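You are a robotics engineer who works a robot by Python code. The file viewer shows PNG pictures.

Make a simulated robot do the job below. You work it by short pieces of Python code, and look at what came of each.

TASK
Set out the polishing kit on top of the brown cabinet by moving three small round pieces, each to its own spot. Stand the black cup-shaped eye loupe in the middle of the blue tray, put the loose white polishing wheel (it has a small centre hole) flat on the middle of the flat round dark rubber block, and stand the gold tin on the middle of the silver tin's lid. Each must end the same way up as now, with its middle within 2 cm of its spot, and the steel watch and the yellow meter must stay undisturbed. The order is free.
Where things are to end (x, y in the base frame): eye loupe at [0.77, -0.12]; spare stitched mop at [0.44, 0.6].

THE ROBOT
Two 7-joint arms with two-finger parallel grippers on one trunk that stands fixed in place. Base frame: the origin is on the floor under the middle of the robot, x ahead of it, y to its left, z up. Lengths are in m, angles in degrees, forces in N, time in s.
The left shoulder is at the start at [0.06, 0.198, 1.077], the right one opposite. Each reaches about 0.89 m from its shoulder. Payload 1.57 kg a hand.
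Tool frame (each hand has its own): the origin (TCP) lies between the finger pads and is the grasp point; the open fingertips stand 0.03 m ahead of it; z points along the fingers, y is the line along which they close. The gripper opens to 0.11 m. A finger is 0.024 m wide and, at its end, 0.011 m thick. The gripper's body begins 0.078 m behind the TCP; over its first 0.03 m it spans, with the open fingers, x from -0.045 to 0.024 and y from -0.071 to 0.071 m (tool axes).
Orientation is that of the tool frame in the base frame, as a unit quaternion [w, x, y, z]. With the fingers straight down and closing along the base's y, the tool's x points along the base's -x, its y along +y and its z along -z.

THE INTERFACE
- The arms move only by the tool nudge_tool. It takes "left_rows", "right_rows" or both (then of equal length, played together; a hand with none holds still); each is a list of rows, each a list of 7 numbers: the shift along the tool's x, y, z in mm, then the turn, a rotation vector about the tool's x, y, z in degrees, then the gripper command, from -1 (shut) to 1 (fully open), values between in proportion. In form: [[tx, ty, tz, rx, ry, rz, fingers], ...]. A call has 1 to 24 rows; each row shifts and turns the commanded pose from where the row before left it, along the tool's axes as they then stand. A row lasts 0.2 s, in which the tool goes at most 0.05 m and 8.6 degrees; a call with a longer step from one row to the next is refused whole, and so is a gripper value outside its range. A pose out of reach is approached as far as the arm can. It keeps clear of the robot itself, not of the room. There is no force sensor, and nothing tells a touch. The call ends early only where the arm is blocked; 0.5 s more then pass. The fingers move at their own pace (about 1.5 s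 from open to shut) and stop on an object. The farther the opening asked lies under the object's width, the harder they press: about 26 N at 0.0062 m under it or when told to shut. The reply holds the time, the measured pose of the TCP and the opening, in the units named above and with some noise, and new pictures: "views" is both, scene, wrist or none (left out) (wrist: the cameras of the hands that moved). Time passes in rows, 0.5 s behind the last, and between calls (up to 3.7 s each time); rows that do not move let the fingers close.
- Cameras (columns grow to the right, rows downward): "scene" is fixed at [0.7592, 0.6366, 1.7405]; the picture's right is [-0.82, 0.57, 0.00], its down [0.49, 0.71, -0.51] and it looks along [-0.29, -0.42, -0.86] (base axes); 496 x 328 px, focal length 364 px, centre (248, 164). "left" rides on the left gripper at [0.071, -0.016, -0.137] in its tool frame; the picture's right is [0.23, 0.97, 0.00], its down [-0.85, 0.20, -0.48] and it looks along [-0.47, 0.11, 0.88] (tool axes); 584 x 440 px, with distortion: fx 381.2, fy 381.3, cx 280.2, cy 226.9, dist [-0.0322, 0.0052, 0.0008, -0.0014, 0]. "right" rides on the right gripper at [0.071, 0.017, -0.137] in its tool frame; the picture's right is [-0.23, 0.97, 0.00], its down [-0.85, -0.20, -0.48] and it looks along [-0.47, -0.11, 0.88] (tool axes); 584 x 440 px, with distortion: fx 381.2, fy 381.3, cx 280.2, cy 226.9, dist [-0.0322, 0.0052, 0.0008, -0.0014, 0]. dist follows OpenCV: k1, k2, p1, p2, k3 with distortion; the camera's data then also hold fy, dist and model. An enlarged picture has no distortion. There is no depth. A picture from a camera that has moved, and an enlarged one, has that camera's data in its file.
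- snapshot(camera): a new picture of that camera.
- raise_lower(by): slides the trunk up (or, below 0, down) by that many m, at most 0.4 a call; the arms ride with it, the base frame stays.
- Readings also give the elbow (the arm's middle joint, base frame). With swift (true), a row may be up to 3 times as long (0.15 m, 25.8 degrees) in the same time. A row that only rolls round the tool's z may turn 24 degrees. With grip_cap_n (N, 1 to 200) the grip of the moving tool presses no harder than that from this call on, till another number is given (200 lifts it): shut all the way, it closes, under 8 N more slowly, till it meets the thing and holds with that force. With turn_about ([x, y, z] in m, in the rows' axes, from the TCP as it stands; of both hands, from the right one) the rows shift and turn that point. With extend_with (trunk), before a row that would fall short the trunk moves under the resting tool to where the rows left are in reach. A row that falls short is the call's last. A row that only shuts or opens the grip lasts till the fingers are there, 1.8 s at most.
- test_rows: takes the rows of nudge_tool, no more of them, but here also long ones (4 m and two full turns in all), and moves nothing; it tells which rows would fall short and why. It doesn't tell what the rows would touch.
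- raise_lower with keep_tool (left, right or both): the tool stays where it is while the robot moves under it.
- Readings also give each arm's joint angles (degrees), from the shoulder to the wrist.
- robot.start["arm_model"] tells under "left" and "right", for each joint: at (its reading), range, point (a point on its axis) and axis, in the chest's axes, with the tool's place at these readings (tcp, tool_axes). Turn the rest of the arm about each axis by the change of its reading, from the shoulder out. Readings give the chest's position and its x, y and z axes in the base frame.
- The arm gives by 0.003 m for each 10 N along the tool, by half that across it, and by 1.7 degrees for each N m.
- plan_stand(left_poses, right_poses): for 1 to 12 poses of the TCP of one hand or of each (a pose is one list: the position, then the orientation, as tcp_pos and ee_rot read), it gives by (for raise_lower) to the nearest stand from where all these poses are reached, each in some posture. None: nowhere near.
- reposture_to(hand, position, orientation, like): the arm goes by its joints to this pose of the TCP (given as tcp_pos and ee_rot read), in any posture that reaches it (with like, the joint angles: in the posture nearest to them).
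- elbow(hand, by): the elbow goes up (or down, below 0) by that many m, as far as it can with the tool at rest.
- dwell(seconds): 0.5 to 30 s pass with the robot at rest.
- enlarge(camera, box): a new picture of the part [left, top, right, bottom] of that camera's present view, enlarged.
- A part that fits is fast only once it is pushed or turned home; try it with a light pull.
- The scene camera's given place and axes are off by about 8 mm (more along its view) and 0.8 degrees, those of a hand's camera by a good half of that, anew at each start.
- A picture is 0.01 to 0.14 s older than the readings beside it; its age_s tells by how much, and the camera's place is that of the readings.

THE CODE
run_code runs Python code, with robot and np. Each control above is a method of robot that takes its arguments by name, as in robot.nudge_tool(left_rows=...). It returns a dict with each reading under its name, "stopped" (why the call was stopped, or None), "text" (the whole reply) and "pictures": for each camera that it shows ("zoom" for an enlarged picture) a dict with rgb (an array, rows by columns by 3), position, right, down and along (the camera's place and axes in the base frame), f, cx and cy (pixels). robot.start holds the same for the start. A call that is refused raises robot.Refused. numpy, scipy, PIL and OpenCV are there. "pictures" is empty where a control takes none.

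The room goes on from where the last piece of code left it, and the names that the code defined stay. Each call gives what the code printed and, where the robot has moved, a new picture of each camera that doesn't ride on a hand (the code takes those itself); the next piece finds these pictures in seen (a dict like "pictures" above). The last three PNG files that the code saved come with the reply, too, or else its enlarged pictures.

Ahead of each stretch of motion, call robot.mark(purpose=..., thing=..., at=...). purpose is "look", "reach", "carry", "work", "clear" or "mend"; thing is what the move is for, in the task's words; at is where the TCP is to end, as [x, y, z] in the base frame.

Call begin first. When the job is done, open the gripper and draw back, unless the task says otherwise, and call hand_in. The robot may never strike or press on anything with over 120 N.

Request:
begin()

```text
The code runs in /workdir/runs/start0.
t: 0.0
left_tcp_pos: [0.3197, 0.3688, 1.0108]
left_ee_rot: [-0.001, 0.0, 1.0, 0.0]
left_finger_gap: 0.1098
left_joint angles: [23.6, -15.7, 2.3, 125.7, -20.1, 63.8, -13.3]
left_elbow: [0.0162, 0.283, 1.3718]
right_tcp_pos: [0.4618, -0.0134, 1.0948]
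right_ee_rot: [0.0, 0.0, 1.0, -0.001]
right_finger_gap: 0.1101
right_joint angles: [-35.6, 23.0, -3.1, 88.2, -15.8, 80.3, 36.9]
right_elbow: [0.1864, -0.2066, 1.3605]
trunk travel left (down, up): [-0.525, 0.065]
chest position: [0.0007, 0.0009, 1.076]
chest axes: [[1.0, 0.0, -0.001], [0.0, 1.0, -0.0007], [0.001, 0.0007, 1.0]]
at 0 s; pictures: scene
```

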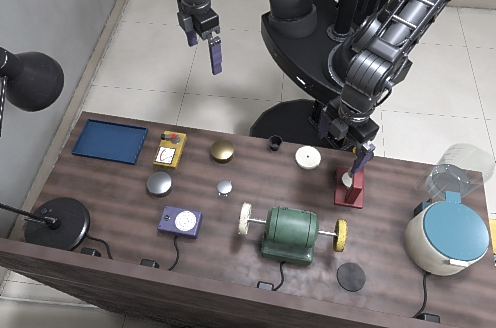

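```python
import json
from PIL import Image
print(robot.start.keys())
print(robot.start['text'])
p=robot.start['pictures']['scene']
print({k:v for k,v in p.items() if k!='rgb'})
print(robot.start['arm_model'])
Z={}
for name,box in dict(a=[60,100,250,226],b=[200,115,390,241],c=[270,190,460,316]).items():
    r=robot.enlarge(camera='scene',box=box)
    Z[name]=r['pictures']['zoom']
    print({k:v for k,v in Z[name].items() if k!='rgb'}, Z[name]['rgb'].shape)
```

```text
dict_keys(['stopped', 'text', 't', 'left_tcp_pos', 'left_ee_rot', 'left_finger_gap', 'left_joint angles', 'left_elbow', 'right_tcp_pos', 'right_ee_rot', 'right_finger_gap', 'right_joint angles', 'right_elbow', 'trunk travel left (down, up)', 'chest position', 'chest axes', 'pictures', 'arm_model'])
t: 0.0
left_tcp_pos: [0.3197, 0.3688, 1.0108]
left_ee_rot: [-0.001, 0.0, 1.0, 0.0]
left_finger_gap: 0.1098
left_joint angles: [23.6, -15.7, 2.3, 125.7, -20.1, 63.8, -13.3]
left_elbow: [0.0162, 0.283, 1.3718]
right_tcp_pos: [0.4618, -0.0134, 1.0948]
right_ee_rot: [0.0, 0.0, 1.0, -0.001]
right_finger_gap: 0.1101
right_joint angles: [-35.6, 23.0, -3.1, 88.2, -15.8, 80.3, 36.9]
right_elbow: [0.1864, -0.2066, 1.3605]
trunk travel left (down, up): [-0.525, 0.065]
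chest position: [0.0007, 0.0009, 1.076]
chest axes: [[1.0, 0.0, -0.001], [0.0, 1.0, -0.0007], [0.001, 0.0007, 1.0]]
{'position': array([0.7592, 0.6366, 1.7405]), 'right': array([-0.8237,  0.5671,  0.    ]), 'down': array([ 0.4889,  0.7101, -0.5066]), 'along': array([-0.2873, -0.4173, -0.8622]), 'f': 364.3, 'cx': 248.0, 'cy': 164.0, 'age_s': 0.096}
{'left': {'at': [23.58, -15.65, 2.32, 125.72, -20.14, 63.84, -13.32], 'range': [[-129.0, 129.0], [-84.0, 118.0], [-147.0, 147.0], [2.0, 147.0], [-164.0, 164.0], [-81.0, 81.0], [-172.0, 172.0]], 'point': [[0.059, 0.1428, -0.1502], [0.0589, 0.1976, 0.0004], [0.036, 0.2187, 0.0874], [0.0148, 0.283, 0.2953], [0.1202, 0.3207, 0.2786], [0.3192, 0.3679, 0.1783], [0.3193, 0.3679, 0.1083]], 'axis': [[-0.001, 0.3422, 0.9396], [-0.3997, 0.8612, -0.3141], [0.2482, -0.2281, -0.9415], [-0.3637, 0.8788, -0.3088], [-0.8739, -0.207, 0.4399], [-0.2303, 0.9731, 0.0004], [-0.0009, -0.0006, 1.0]], 'slides': [False, False, False, False, False, False, False], 'tcp': [0.3194, 0.368, -0.0647], 'tool_axes': [[-1.0, 0.0, -0.0009], [0.0, 1.0, 0.0006], [0.0009, 0.0006, -1.0]]}, 'right': {'at': [-35.57, 23.02, -3.12, 88.19, -15.81, 80.28, 36.85], 'range': [[-129.0, 129.0], [-84.0, 118.0], [-147.0, 147.0], [2.0, 147.0], [-164.0, 164.0], [-81.0, 81.0], [-172.0, 172.0]], 'point': [[0.059, -0.1441, -0.1504], [0.0589, -0.1992, 0.0002], [0.0882, -0.2087, 0.0873], [0.1847, -0.2094, 0.2834], [0.2798, -0.1504, 0.2997], [0.4596, -0.0157, 0.2615], [0.4597, -0.0157, 0.1915]], 'axis': [[0.001, 0.3436, -0.9391], [-0.5819, 0.7639, 0.2789], [0.3172, -0.1026, 0.9428], [-0.5403, 0.7974, 0.2686], [0.789, 0.5911, -0.1675], [-0.5996, 0.8003, -0.0001], [0.0011, 0.0008, -1.0]], 'slides': [False, False, False, False, False, False, False], 'tcp': [0.4599, -0.0155, 0.0185], 'tool_axes':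 [[-1.0, 0.0003, -0.0011], [0.0003, 1.0, 0.0008], [0.0011, 0.0008, -1.0]]}}
{'position': array([0.7592, 0.6366, 1.7405]), 'right': array([-0.8237,  0.5671,  0.    ]), 'down': array([ 0.4889,  0.7101, -0.5066]), 'along': array([-0.2873, -0.4173, -0.8622]), 'f': 948.4, 'cx': 490.1, 'cy': 166.6, 'age_s': 0.096} (328, 496, 3)
{'position': array([0.7592, 0.6366, 1.7405]), 'right': array([-0.8237,  0.5671,  0.    ]), 'down': array([ 0.4889,  0.7101, -0.5066]), 'along': array([-0.2873, -0.4173, -0.8622]), 'f': 948.4, 'cx': 125.7, 'cy': 127.6, 'age_s': 0.096} (328, 496, 3)
{'position': array([0.7592, 0.6366, 1.7405]), 'right': array([-0.8237,  0.5671,  0.    ]), 'down': array([ 0.4889,  0.7101, -0.5066]), 'along': array([-0.2873, -0.4173, -0.8622]), 'f': 948.4, 'cx': -56.6, 'cy': -67.7, 'age_s': 0.096} (328, 496, 3)
at 0 s; pictures: 002_zoom.png, 003_zoom.png, 004_zoom.png
```

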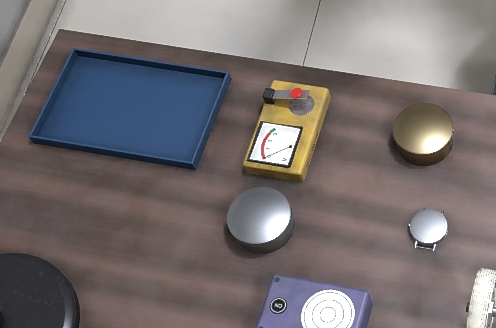

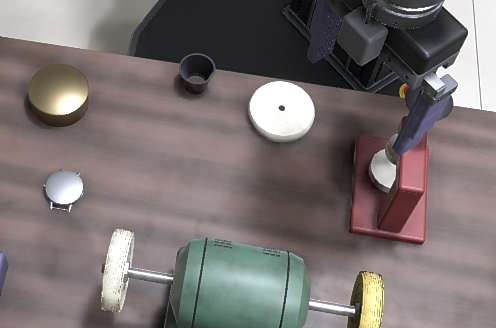

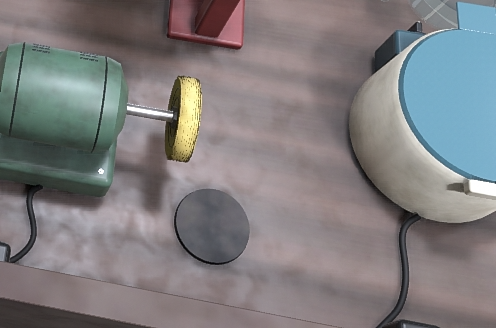

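```python
import cv2
S0=robot.snapshot(camera='scene')['pictures']['scene']
L0=robot.snapshot(camera='left')['pictures']['left']
R0=robot.snapshot(camera='right')['pictures']['right']
for P in (L0,R0): print({k:v for k,v in P.items() if k!='rgb'})
def save(P,name,s=2):
    im=Image.fromarray(P['rgb'] if isinstance(P,dict) else P)
    im.resize((int(im.width*s),int(im.height*s)),Image.LANCZOS).save(name)
save(S0,'s0.png',2.5);save(L0,'l0.png');save(R0,'r0.png')
```

```text
{'position': array([0.25  , 0.3534, 1.1474]), 'right': array([-2.274e-01,  9.738e-01, -4.000e-04]), 'down': array([0.8552, 0.1999, 0.4781]), 'along': array([ 0.4658,  0.1084, -0.8782]), 'f': 381.2, 'cx': 280.2, 'cy': 226.9, 'fy': 381.3, 'dist': array([-0.0322,  0.0052,  0.0008, -0.0014,  0.    ]), 'model': 'radial', 'age_s': 0.036}
{'position': array([0.3916, 0.0015, 1.2326]), 'right': array([2.287e-01, 9.735e-01, 1.000e-04]), 'down': array([ 0.8559, -0.2011,  0.4764]), 'along': array([ 0.4638, -0.1089, -0.8792]), 'f': 381.2, 'cx': 280.2, 'cy': 226.9, 'fy': 381.3, 'dist': array([-0.0322,  0.0052,  0.0008, -0.0014,  0.    ]), 'model': 'radial', 'age_s': 0.05}
at 0 s; pictures: s0.png, l0.png, r0.png
```

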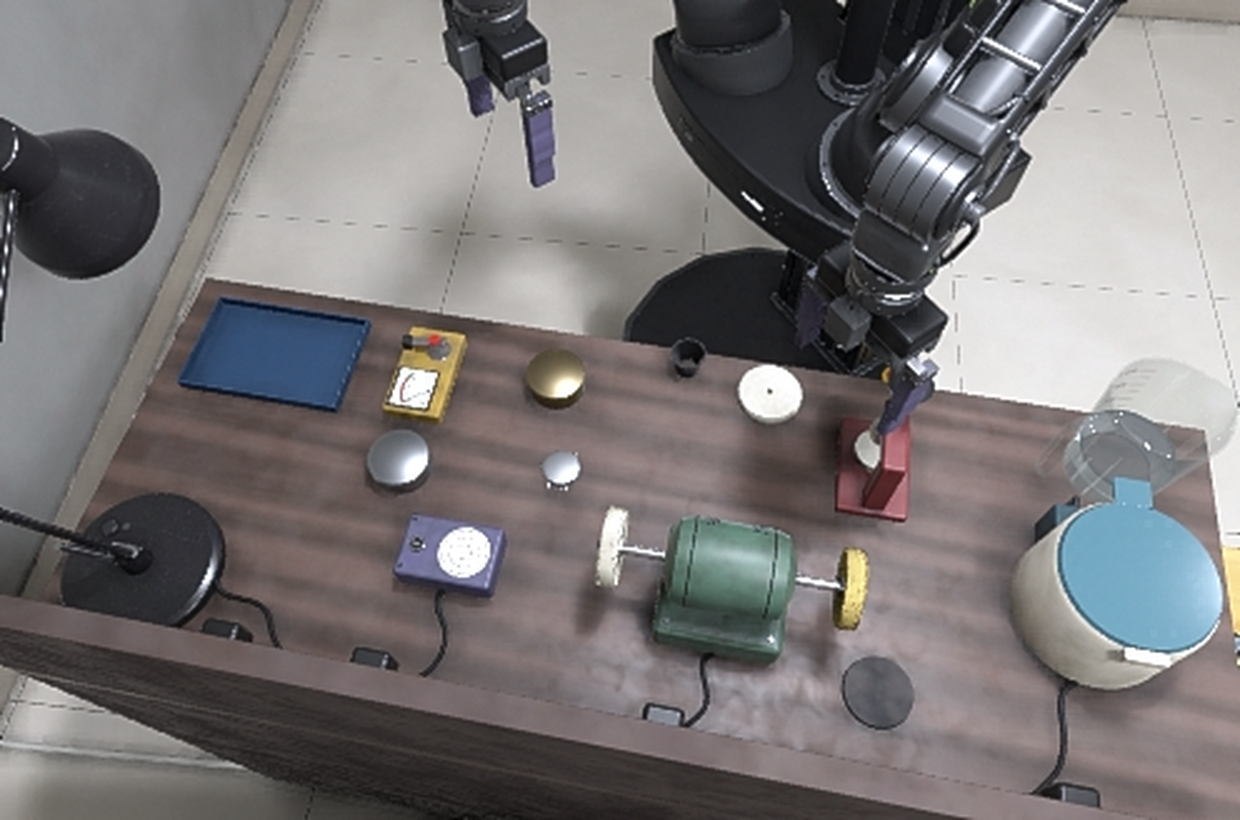

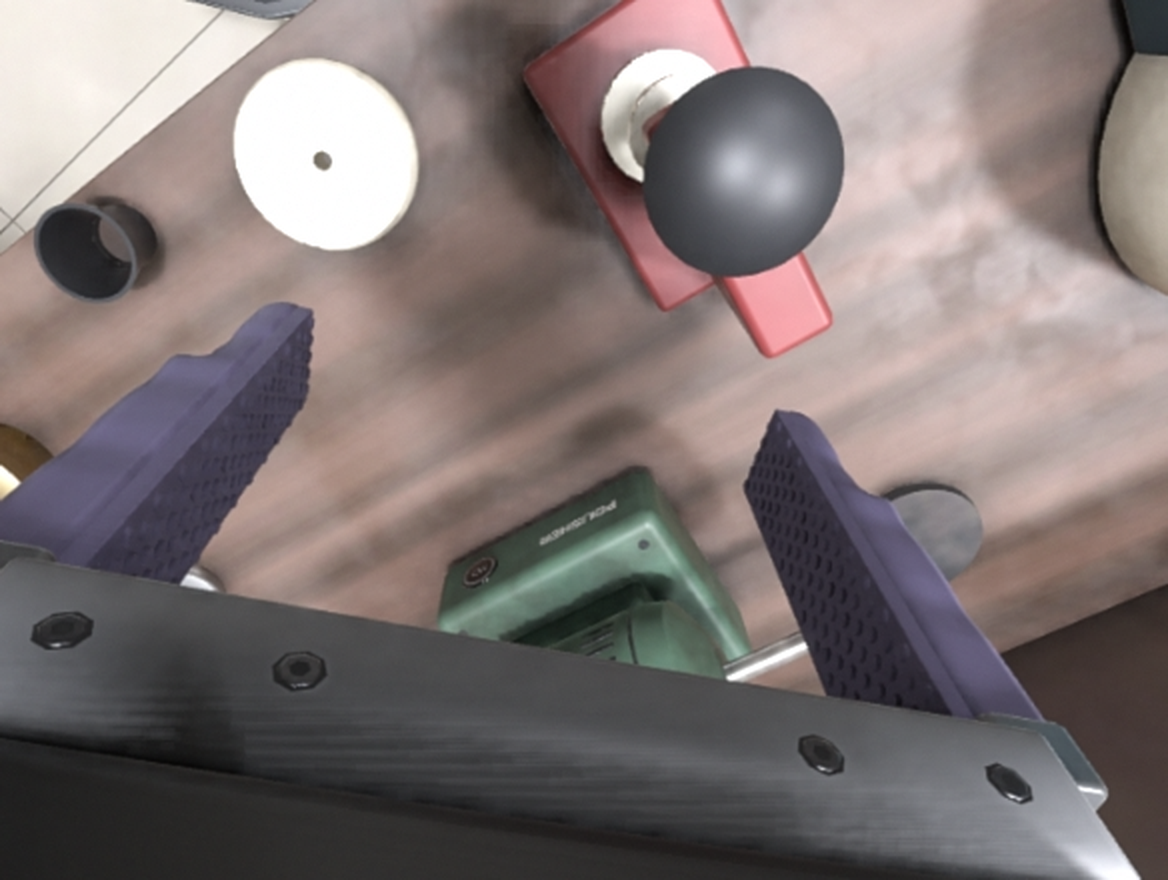

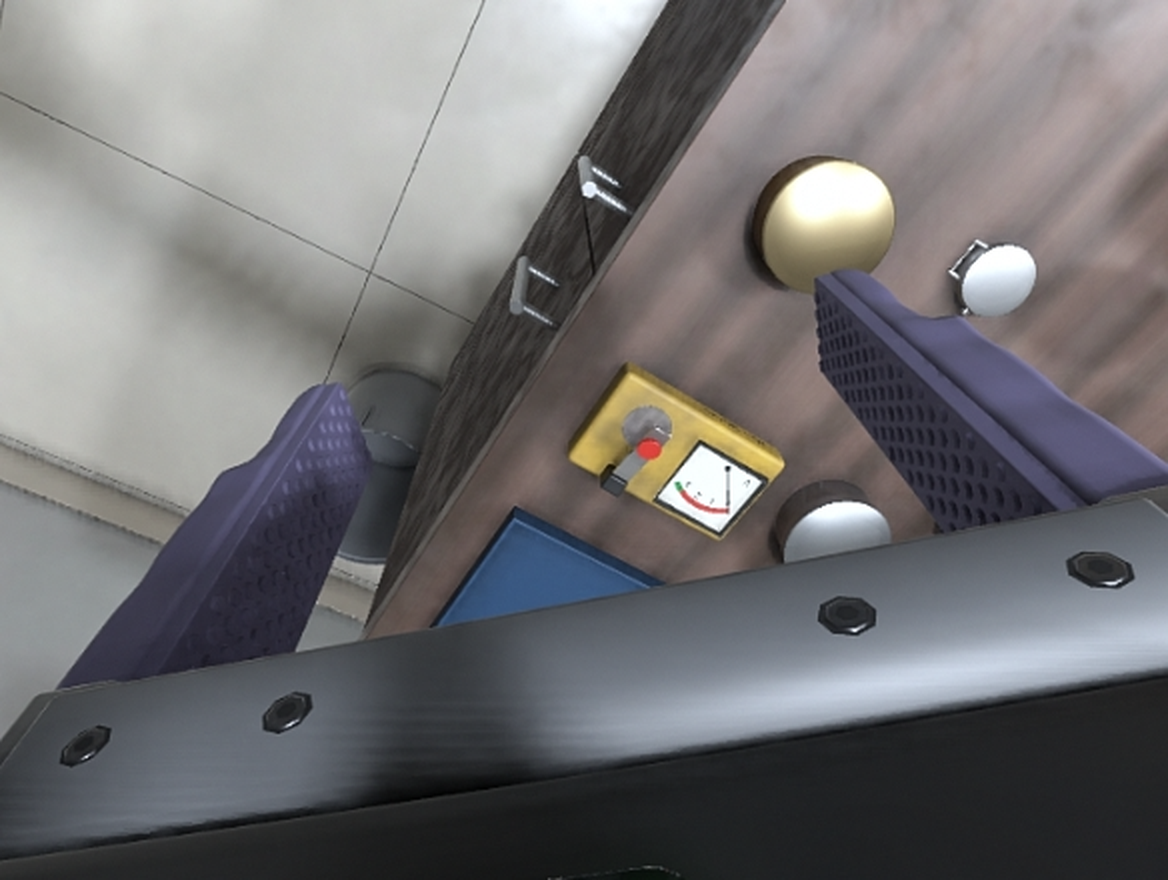

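```python
from scipy.spatial.transform import Rotation as Rot
from scipy.optimize import least_squares
def ray(P,u,v):
    if 'dist' in P and P['dist'] is not None:
        K=np.array([[P['f'],0,P['cx']],[0,P.get('fy',P['f']),P['cy']],[0,0,1]])
        x,y=cv2.undistortPoints(np.array([[[u,v]]],float),K,np.array(P['dist'],float))[0,0]
    else:
        x,y=(u-P['cx'])/P['f'],(v-P['cy'])/P['f']
    d=np.array(P['along'])+x*np.array(P['right'])+y*np.array(P['down'])
    return np.array(P['position']),d/np.linalg.norm(d)
def proj(P,X):
    X=np.atleast_2d(X)-np.array(P['position'])
    z=X@np.array(P['along']); x=X@np.array(P['right'])/z; y=X@np.array(P['down'])/z
    if 'dist' in P and P['dist'] is not None:
        k1,k2,p1,p2,k3=P['dist']; r2=x*x+y*y; c=1+k1*r2+k2*r2*r2+k3*r2**3
        x,y=x*c+2*p1*x*y+p2*(r2+2*x*x), y*c+p1*(r2+2*y*y)+2*p2*x*y
    return np.stack([P['f']*x+P['cx'],P.get('fy',P['f'])*y+P['cy']],1)
def onz(P,u,v,z):
    o,d=ray(P,u,v); return o+d*(z-o[2])/d[2]
def tri(*obs):
    A=np.zeros((3,3));b=np.zeros(3);rs=[]
    for P,u,v in obs:
        o,d=ray(P,u,v); M=np.eye(3)-np.outer(d,d);A+=M;b+=M@o;rs.append((o,M))
    X=np.linalg.solve(A,b)
    return X,[float(np.linalg.norm(M@(X-o))) for o,M in rs]
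def zoom(cam,cx,cy,w):
    h=w*(328/496 if cam=='scene' else 440/584)
    return robot.enlarge(camera=cam,box=[cx-w/2,cy-h/2,cx+w/2,cy+h/2])['pictures']['zoom']
np.set_printoptions(precision=4,suppress=True)
print('wheel hole',tri((S0,770/2.5,391/2.5),(L0,322/2,160/2)))
print('loupe top',tri((S0,688/2.5,353/2.5),(L0,87/2,252/2)))
print('red dot',tri((S0,434/2.5,341/2.5),(R0,650/2,449/2)))
print('watch',tri((S0,562/2.5,467/2.5),(R0,999/2,280/2)))
print('gold',tri((S0,556/2.5,374/2.5),(R0,828/2,226/2)))
print('tray corner',tri((S0,371/2.5,319/2.5),(R0,515/2,506/2)))
Zs1=zoom('scene',292,150,82); Zs2=zoom('scene',222,168,82); Zs3=zoom('scene',163,168,82)
print({k:v for k,v in Zs1.items() if k!='rgb'})
save(Zs1,'z1.png');save(Zs2,'z2.png');save(Zs3,'z3.png')
```

```text
wheel hole (array([0.3066, 0.2794, 0.8504]), [0.002977208687422241, 0.002977208687422326])
loupe top (array([0.3579, 0.1939, 0.8614]), [0.001082543207219359, 0.0010825432072193732])
red dot (array([0.5941, 0.0064, 0.8599]), [0.0030197741361713305, 0.003019774136171366])
watch (array([0.5532, 0.2138, 0.8222]), [0.004645512096993741, 0.004645512096993643])
gold (array([0.4974, 0.1168, 0.8426]), [0.00420314320437017, 0.00420314320437021])
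tray corner (array([ 0.6344, -0.085 ,  0.8294]), [0.0005678426814451857, 0.0005678426814451037])
{'position': array([0.7592, 0.6366, 1.7405]), 'right': array([-0.8237,  0.5671,  0.    ]), 'down': array([ 0.4889,  0.7101, -0.5066]), 'along': array([-0.2873, -0.4173, -0.8622]), 'f': 2203.8, 'cx': -18.1, 'cy': 248.7, 'age_s': 0.096}
at 0 s; pictures: z1.png, z2.png, z3.png
```

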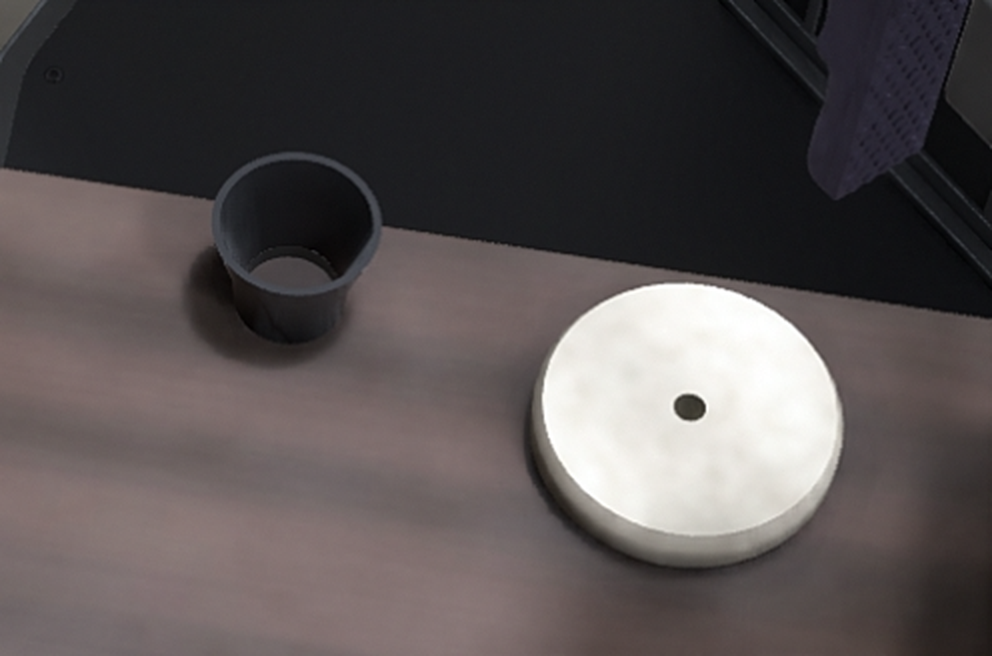

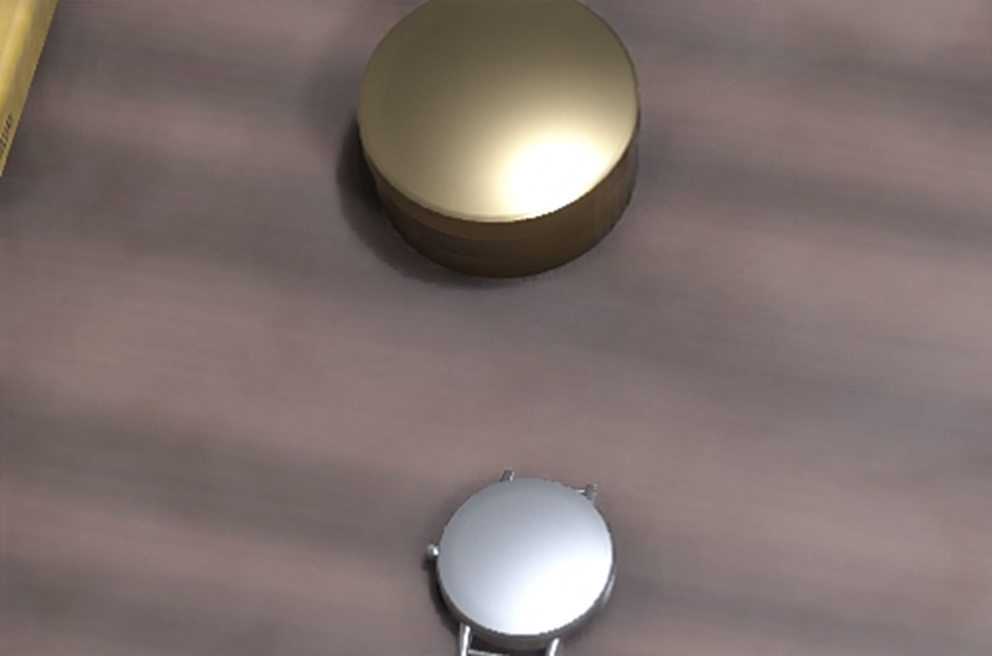

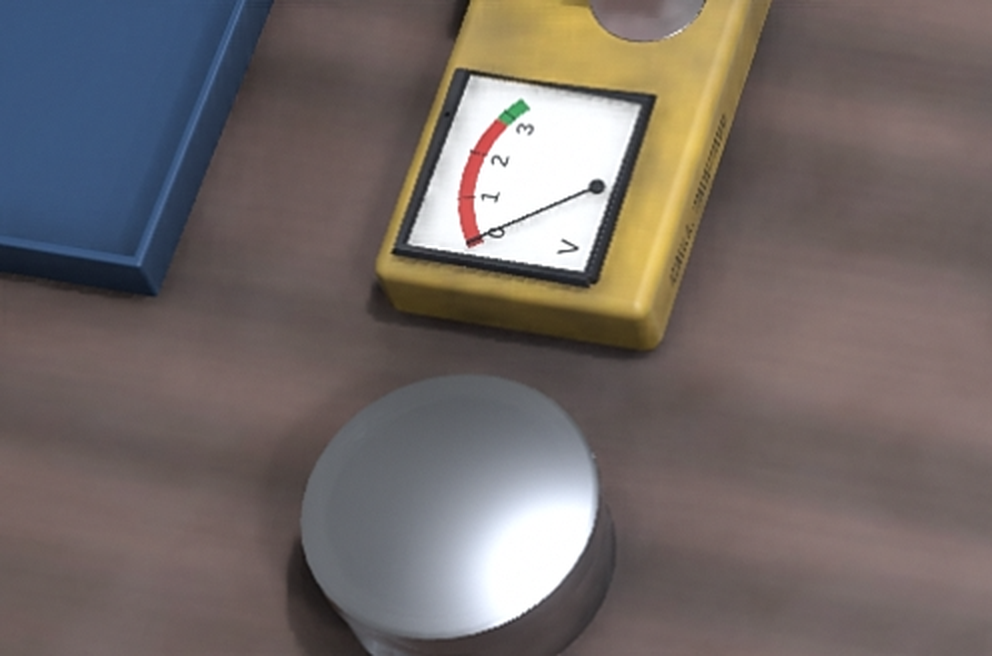

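```python
Zt=zoom('scene',110,142,90); Zb=zoom('scene',345,262,100); Zg=zoom('scene',190,168,100)
save(Zt,'z1.png');save(Zb,'z2.png');save(Zg,'z3.png')
```

```text
at 0 s; pictures: z1.png, z2.png, z3.png
```

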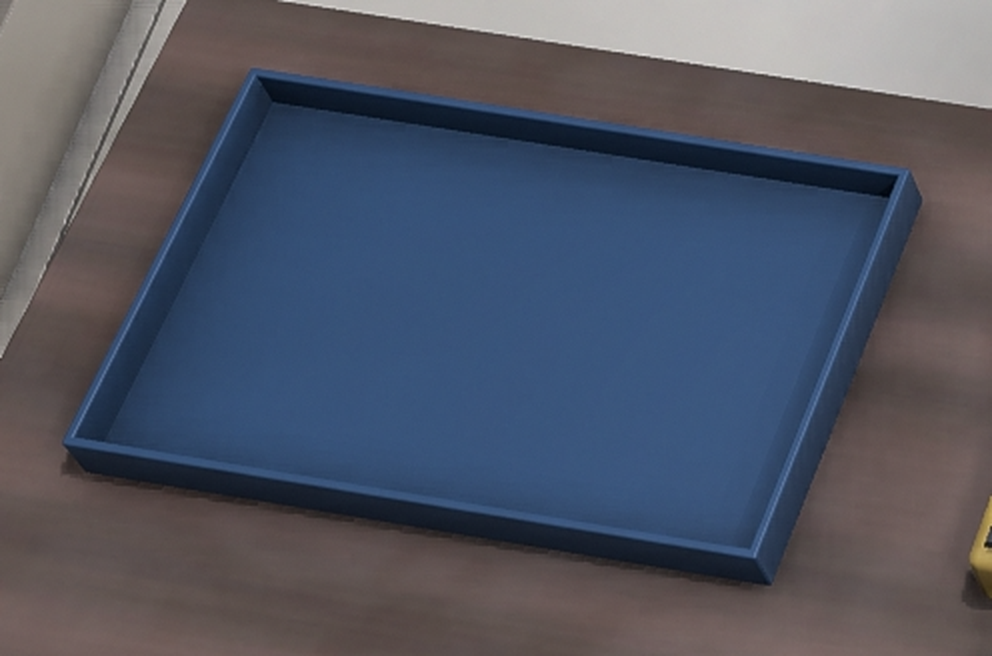

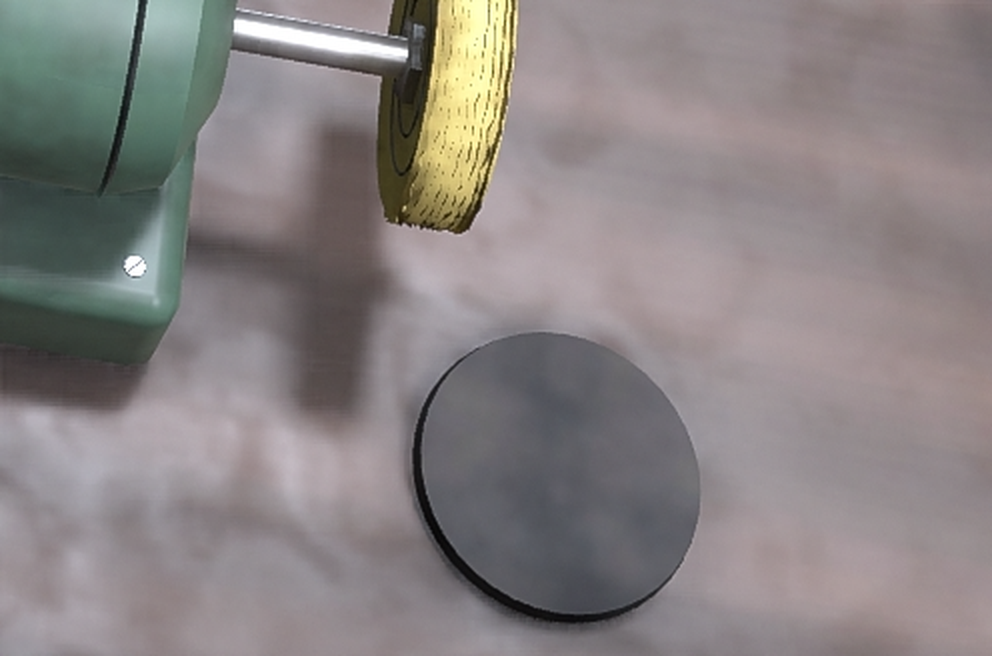

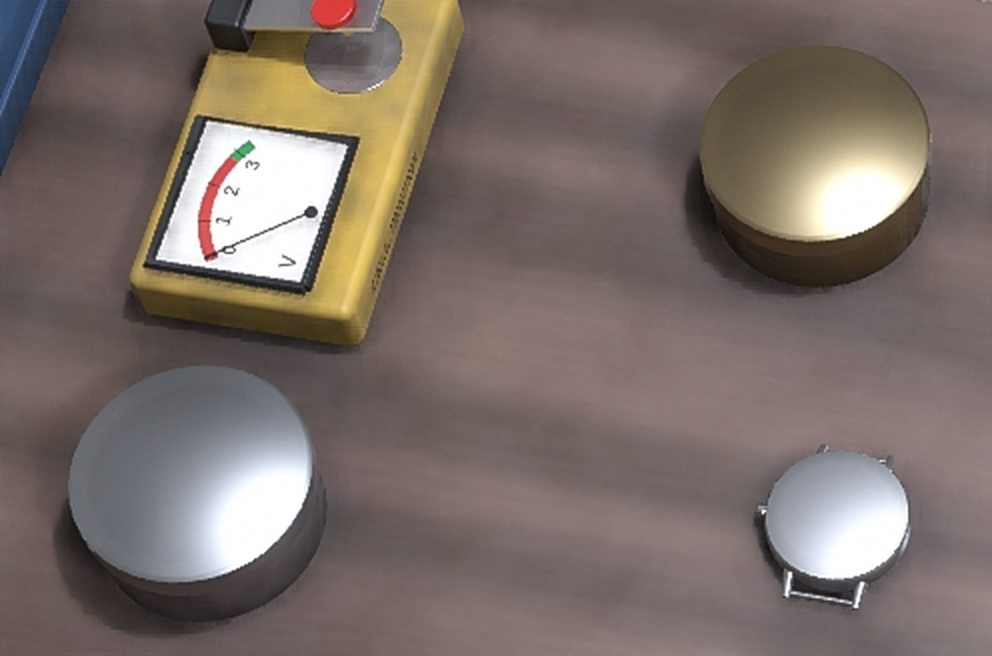

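```python
Ll=zoom('left',55,125,110); Lw=zoom('left',162,78,150); Lb=zoom('left',465,265,100)
print({k:v for k,v in Ll.items() if k!='rgb'},Ll['rgb'].shape)
save(Ll,'z1.png');save(Lw,'z2.png');save(Lb,'z3.png')
```

```text
{'position': array([0.25  , 0.3534, 1.1474]), 'right': array([-0.2274,  0.9738, -0.0004]), 'down': array([0.8552, 0.1999, 0.4781]), 'along': array([ 0.4658,  0.1084, -0.8782]), 'f': 1951.8, 'cx': 1460.1, 'cy': 751.6, 'age_s': 0.036} (443, 584, 3)
at 0 s; pictures: z1.png, z2.png, z3.png
```

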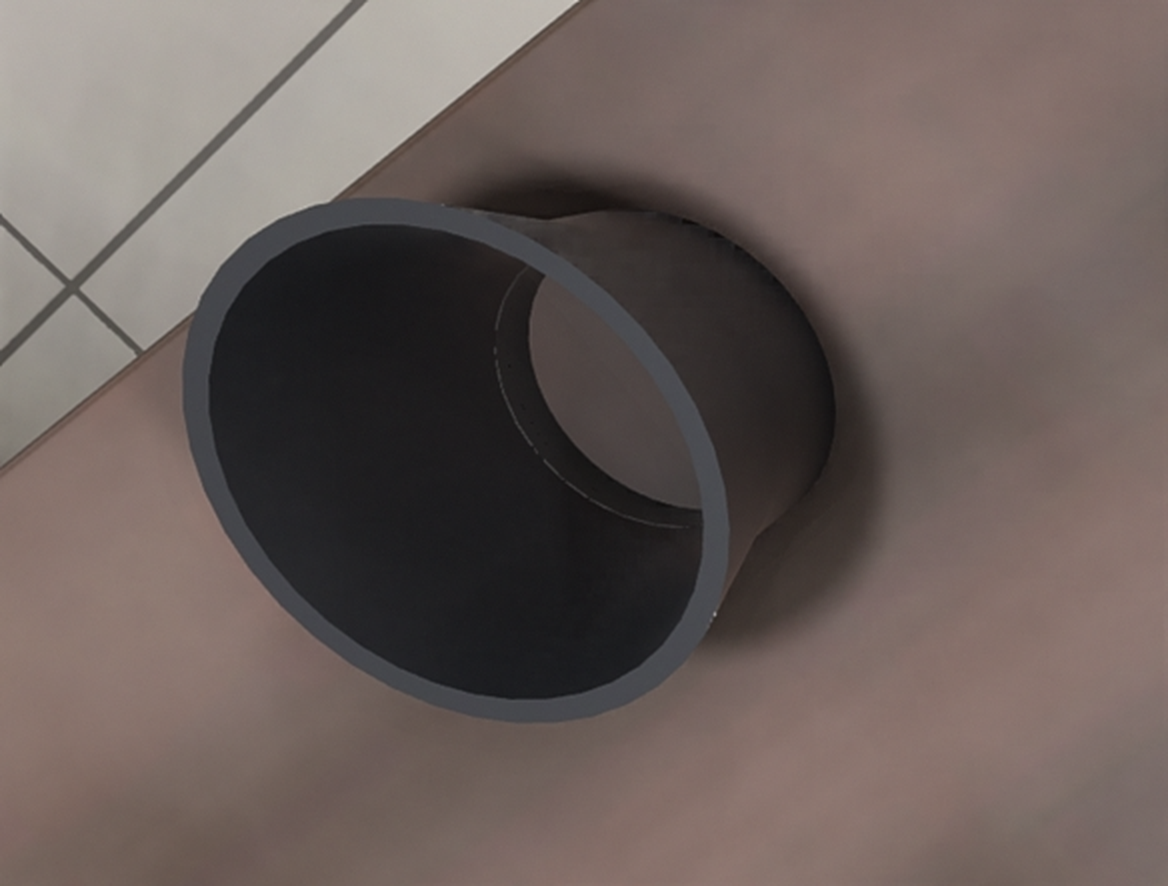

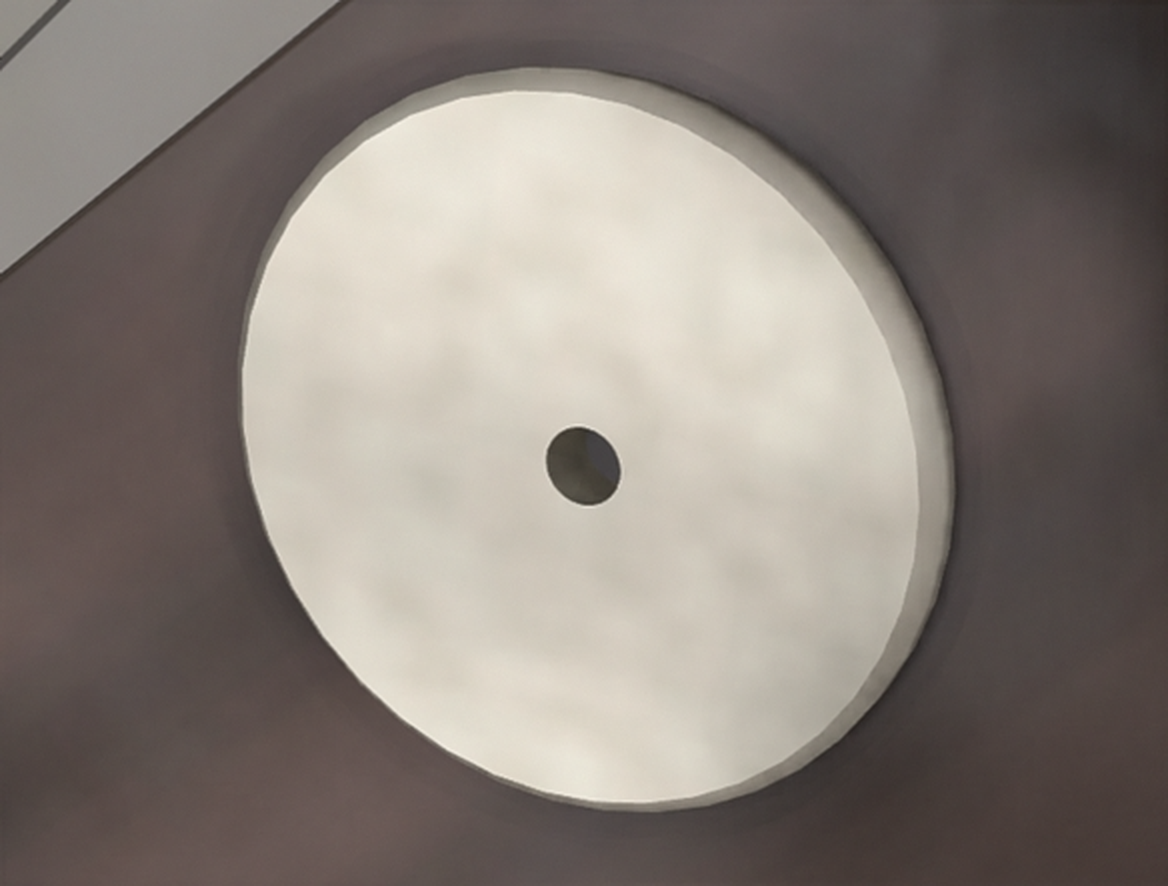

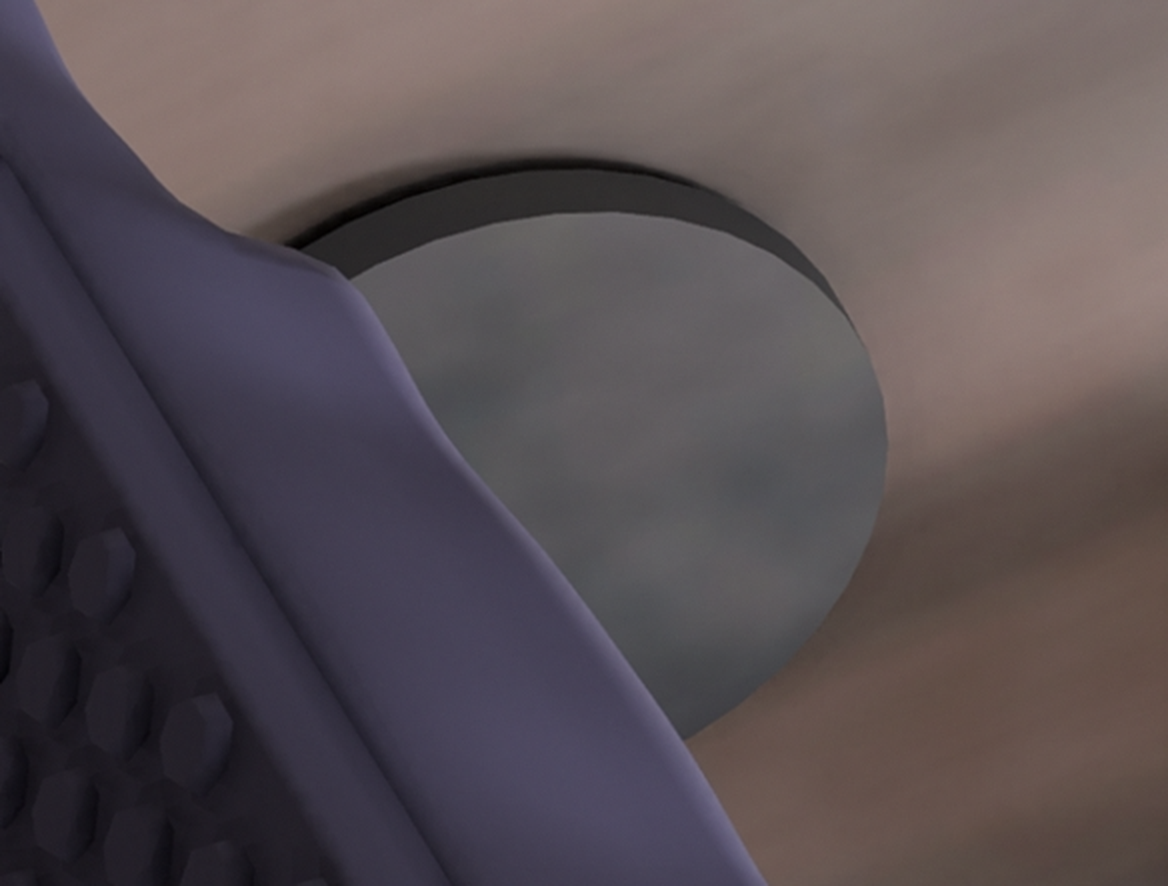

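```python
Rg=zoom('right',445,118,170); Rs=zoom('right',365,240,180); Rt=zoom('right',275,270,150)
save(Rg,'z1.png');save(Rs,'z2.png');save(Rt,'z3.png')
```

```text
at 0 s; pictures: z1.png, z2.png, z3.png
```

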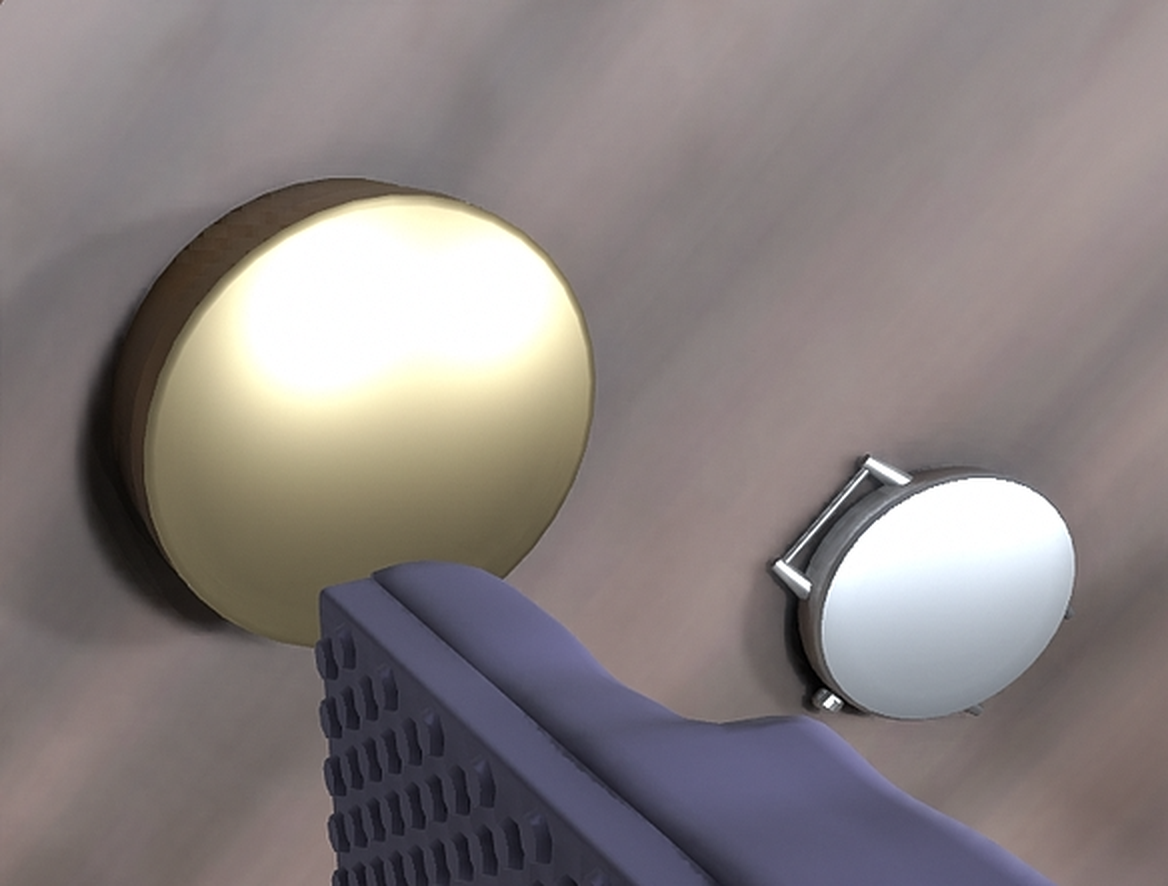

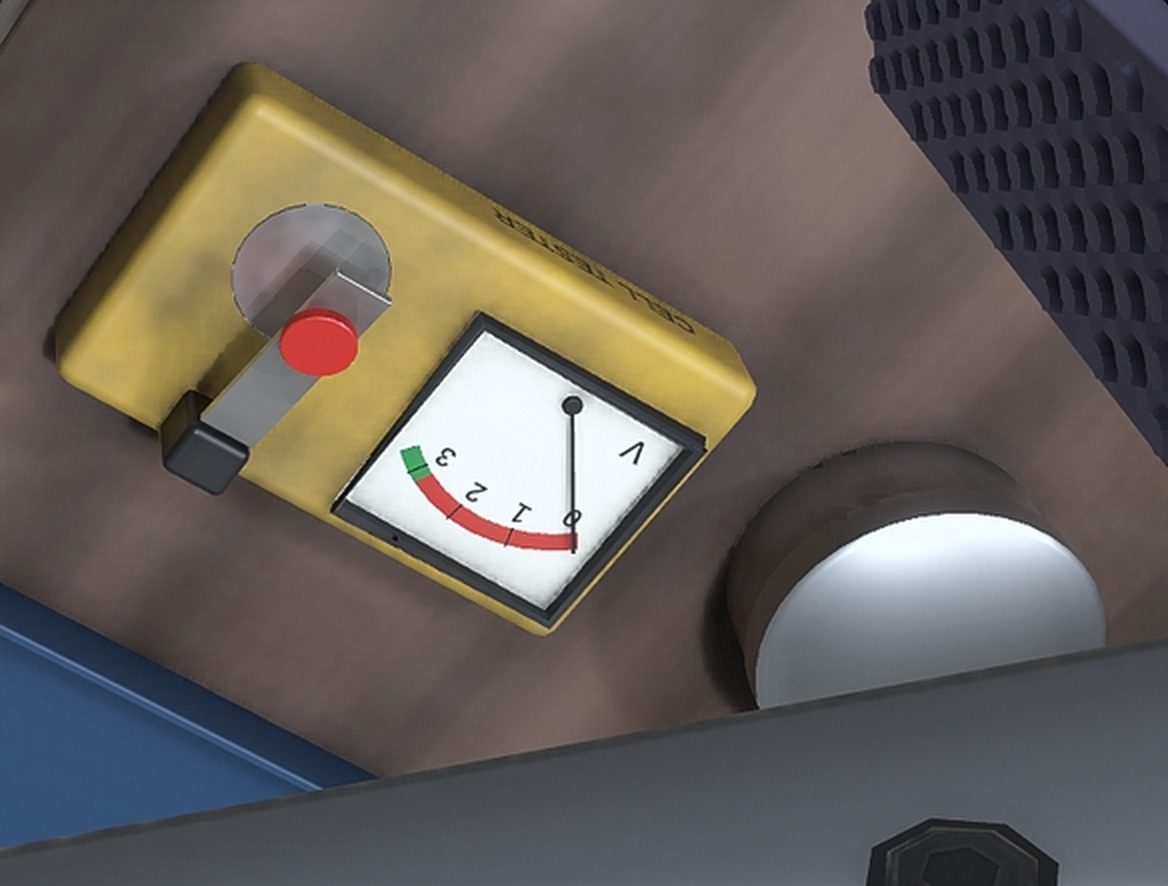

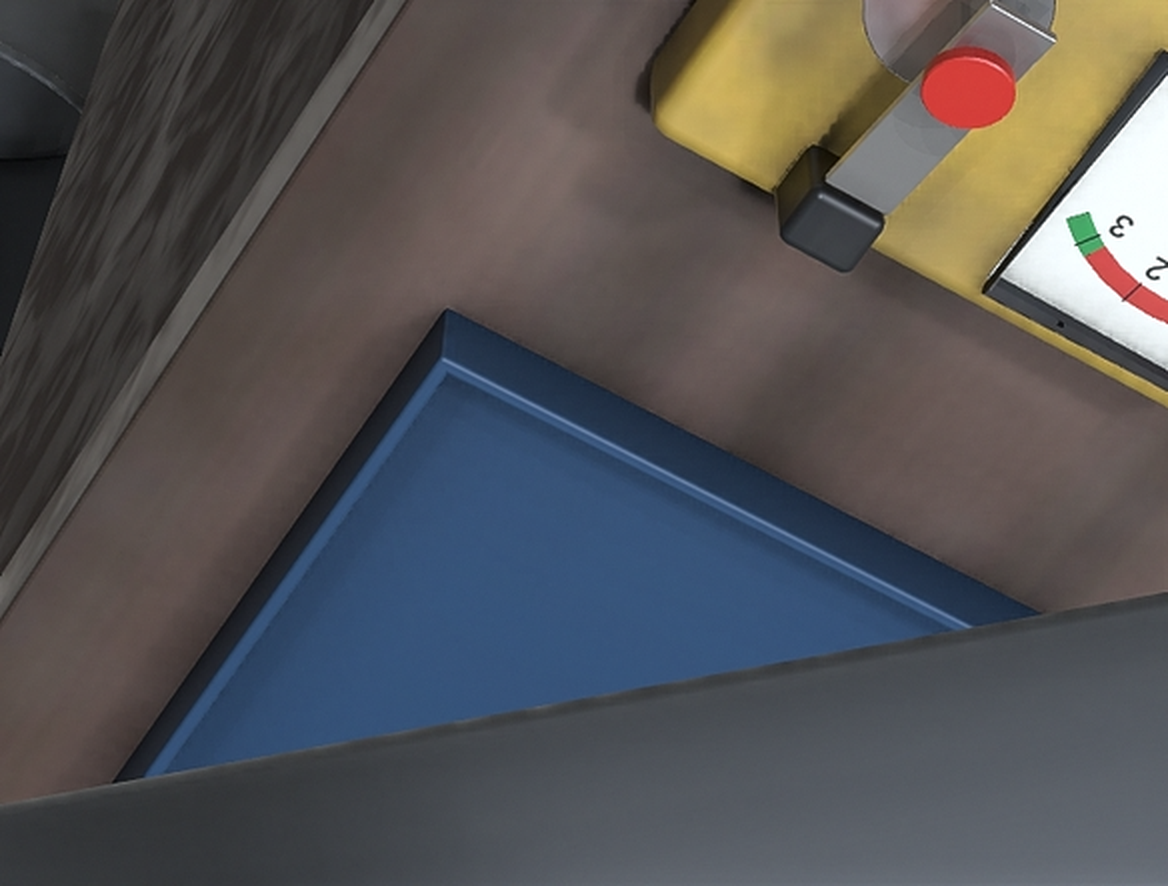

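```python
Zp=zoom('scene',350,165,130); Zf=zoom('scene',205,45,100); Zl=zoom('scene',100,150,300)
save(Zp,'z1.png');save(Zf,'z2.png');save(Zl,'z3.png')
```

```text
Traceback (most recent call last):
  File "code7", line 1, in <module>
    Zp=zoom('scene',350,165,130); Zf=zoom('scene',205,45,100); Zl=zoom('scene',100,150,300)
                                                                  ~~~~^^^^^^^^^^^^^^^^^^^^^
  File "code3", line 28, in zoom
    return robot.enlarge(camera=cam,box=[cx-w/2,cy-h/2,cx+w/2,cy+h/2])['pictures']['zoom']
           ~~~~~~~~~~~~~^^^^^^^^^^^^^^^^^^^^^^^^^^^^^^^^^^^^^^^^^^^^^^
Refused: -50.0 is not a number from 0 to 496
at 0 s; pictures: 020_zoom.png, 021_zoom.png
```

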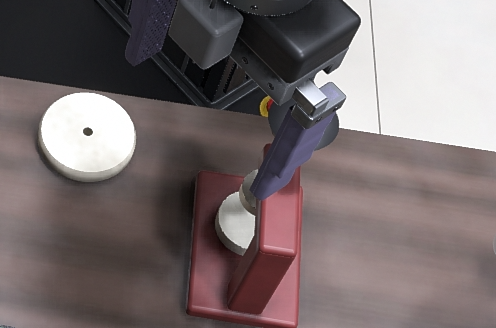

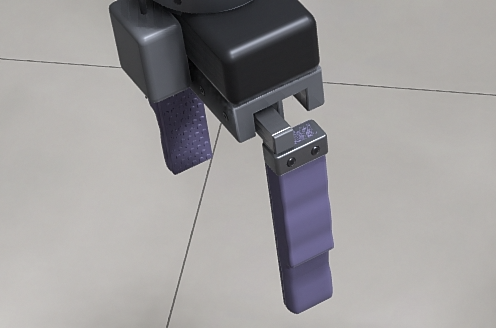

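```python
Zl=robot.enlarge(camera='scene',box=[0,40,330,258])['pictures']['zoom']
Zk=robot.enlarge(camera='scene',box=[230,152,496,328])['pictures']['zoom']
save(Zp,'z1.png',2.5);save(Zl,'z2.png',2.5);save(Zk,'z3.png',2.5)
```

```text
at 0 s; pictures: z1.png, z2.png, z3.png
```

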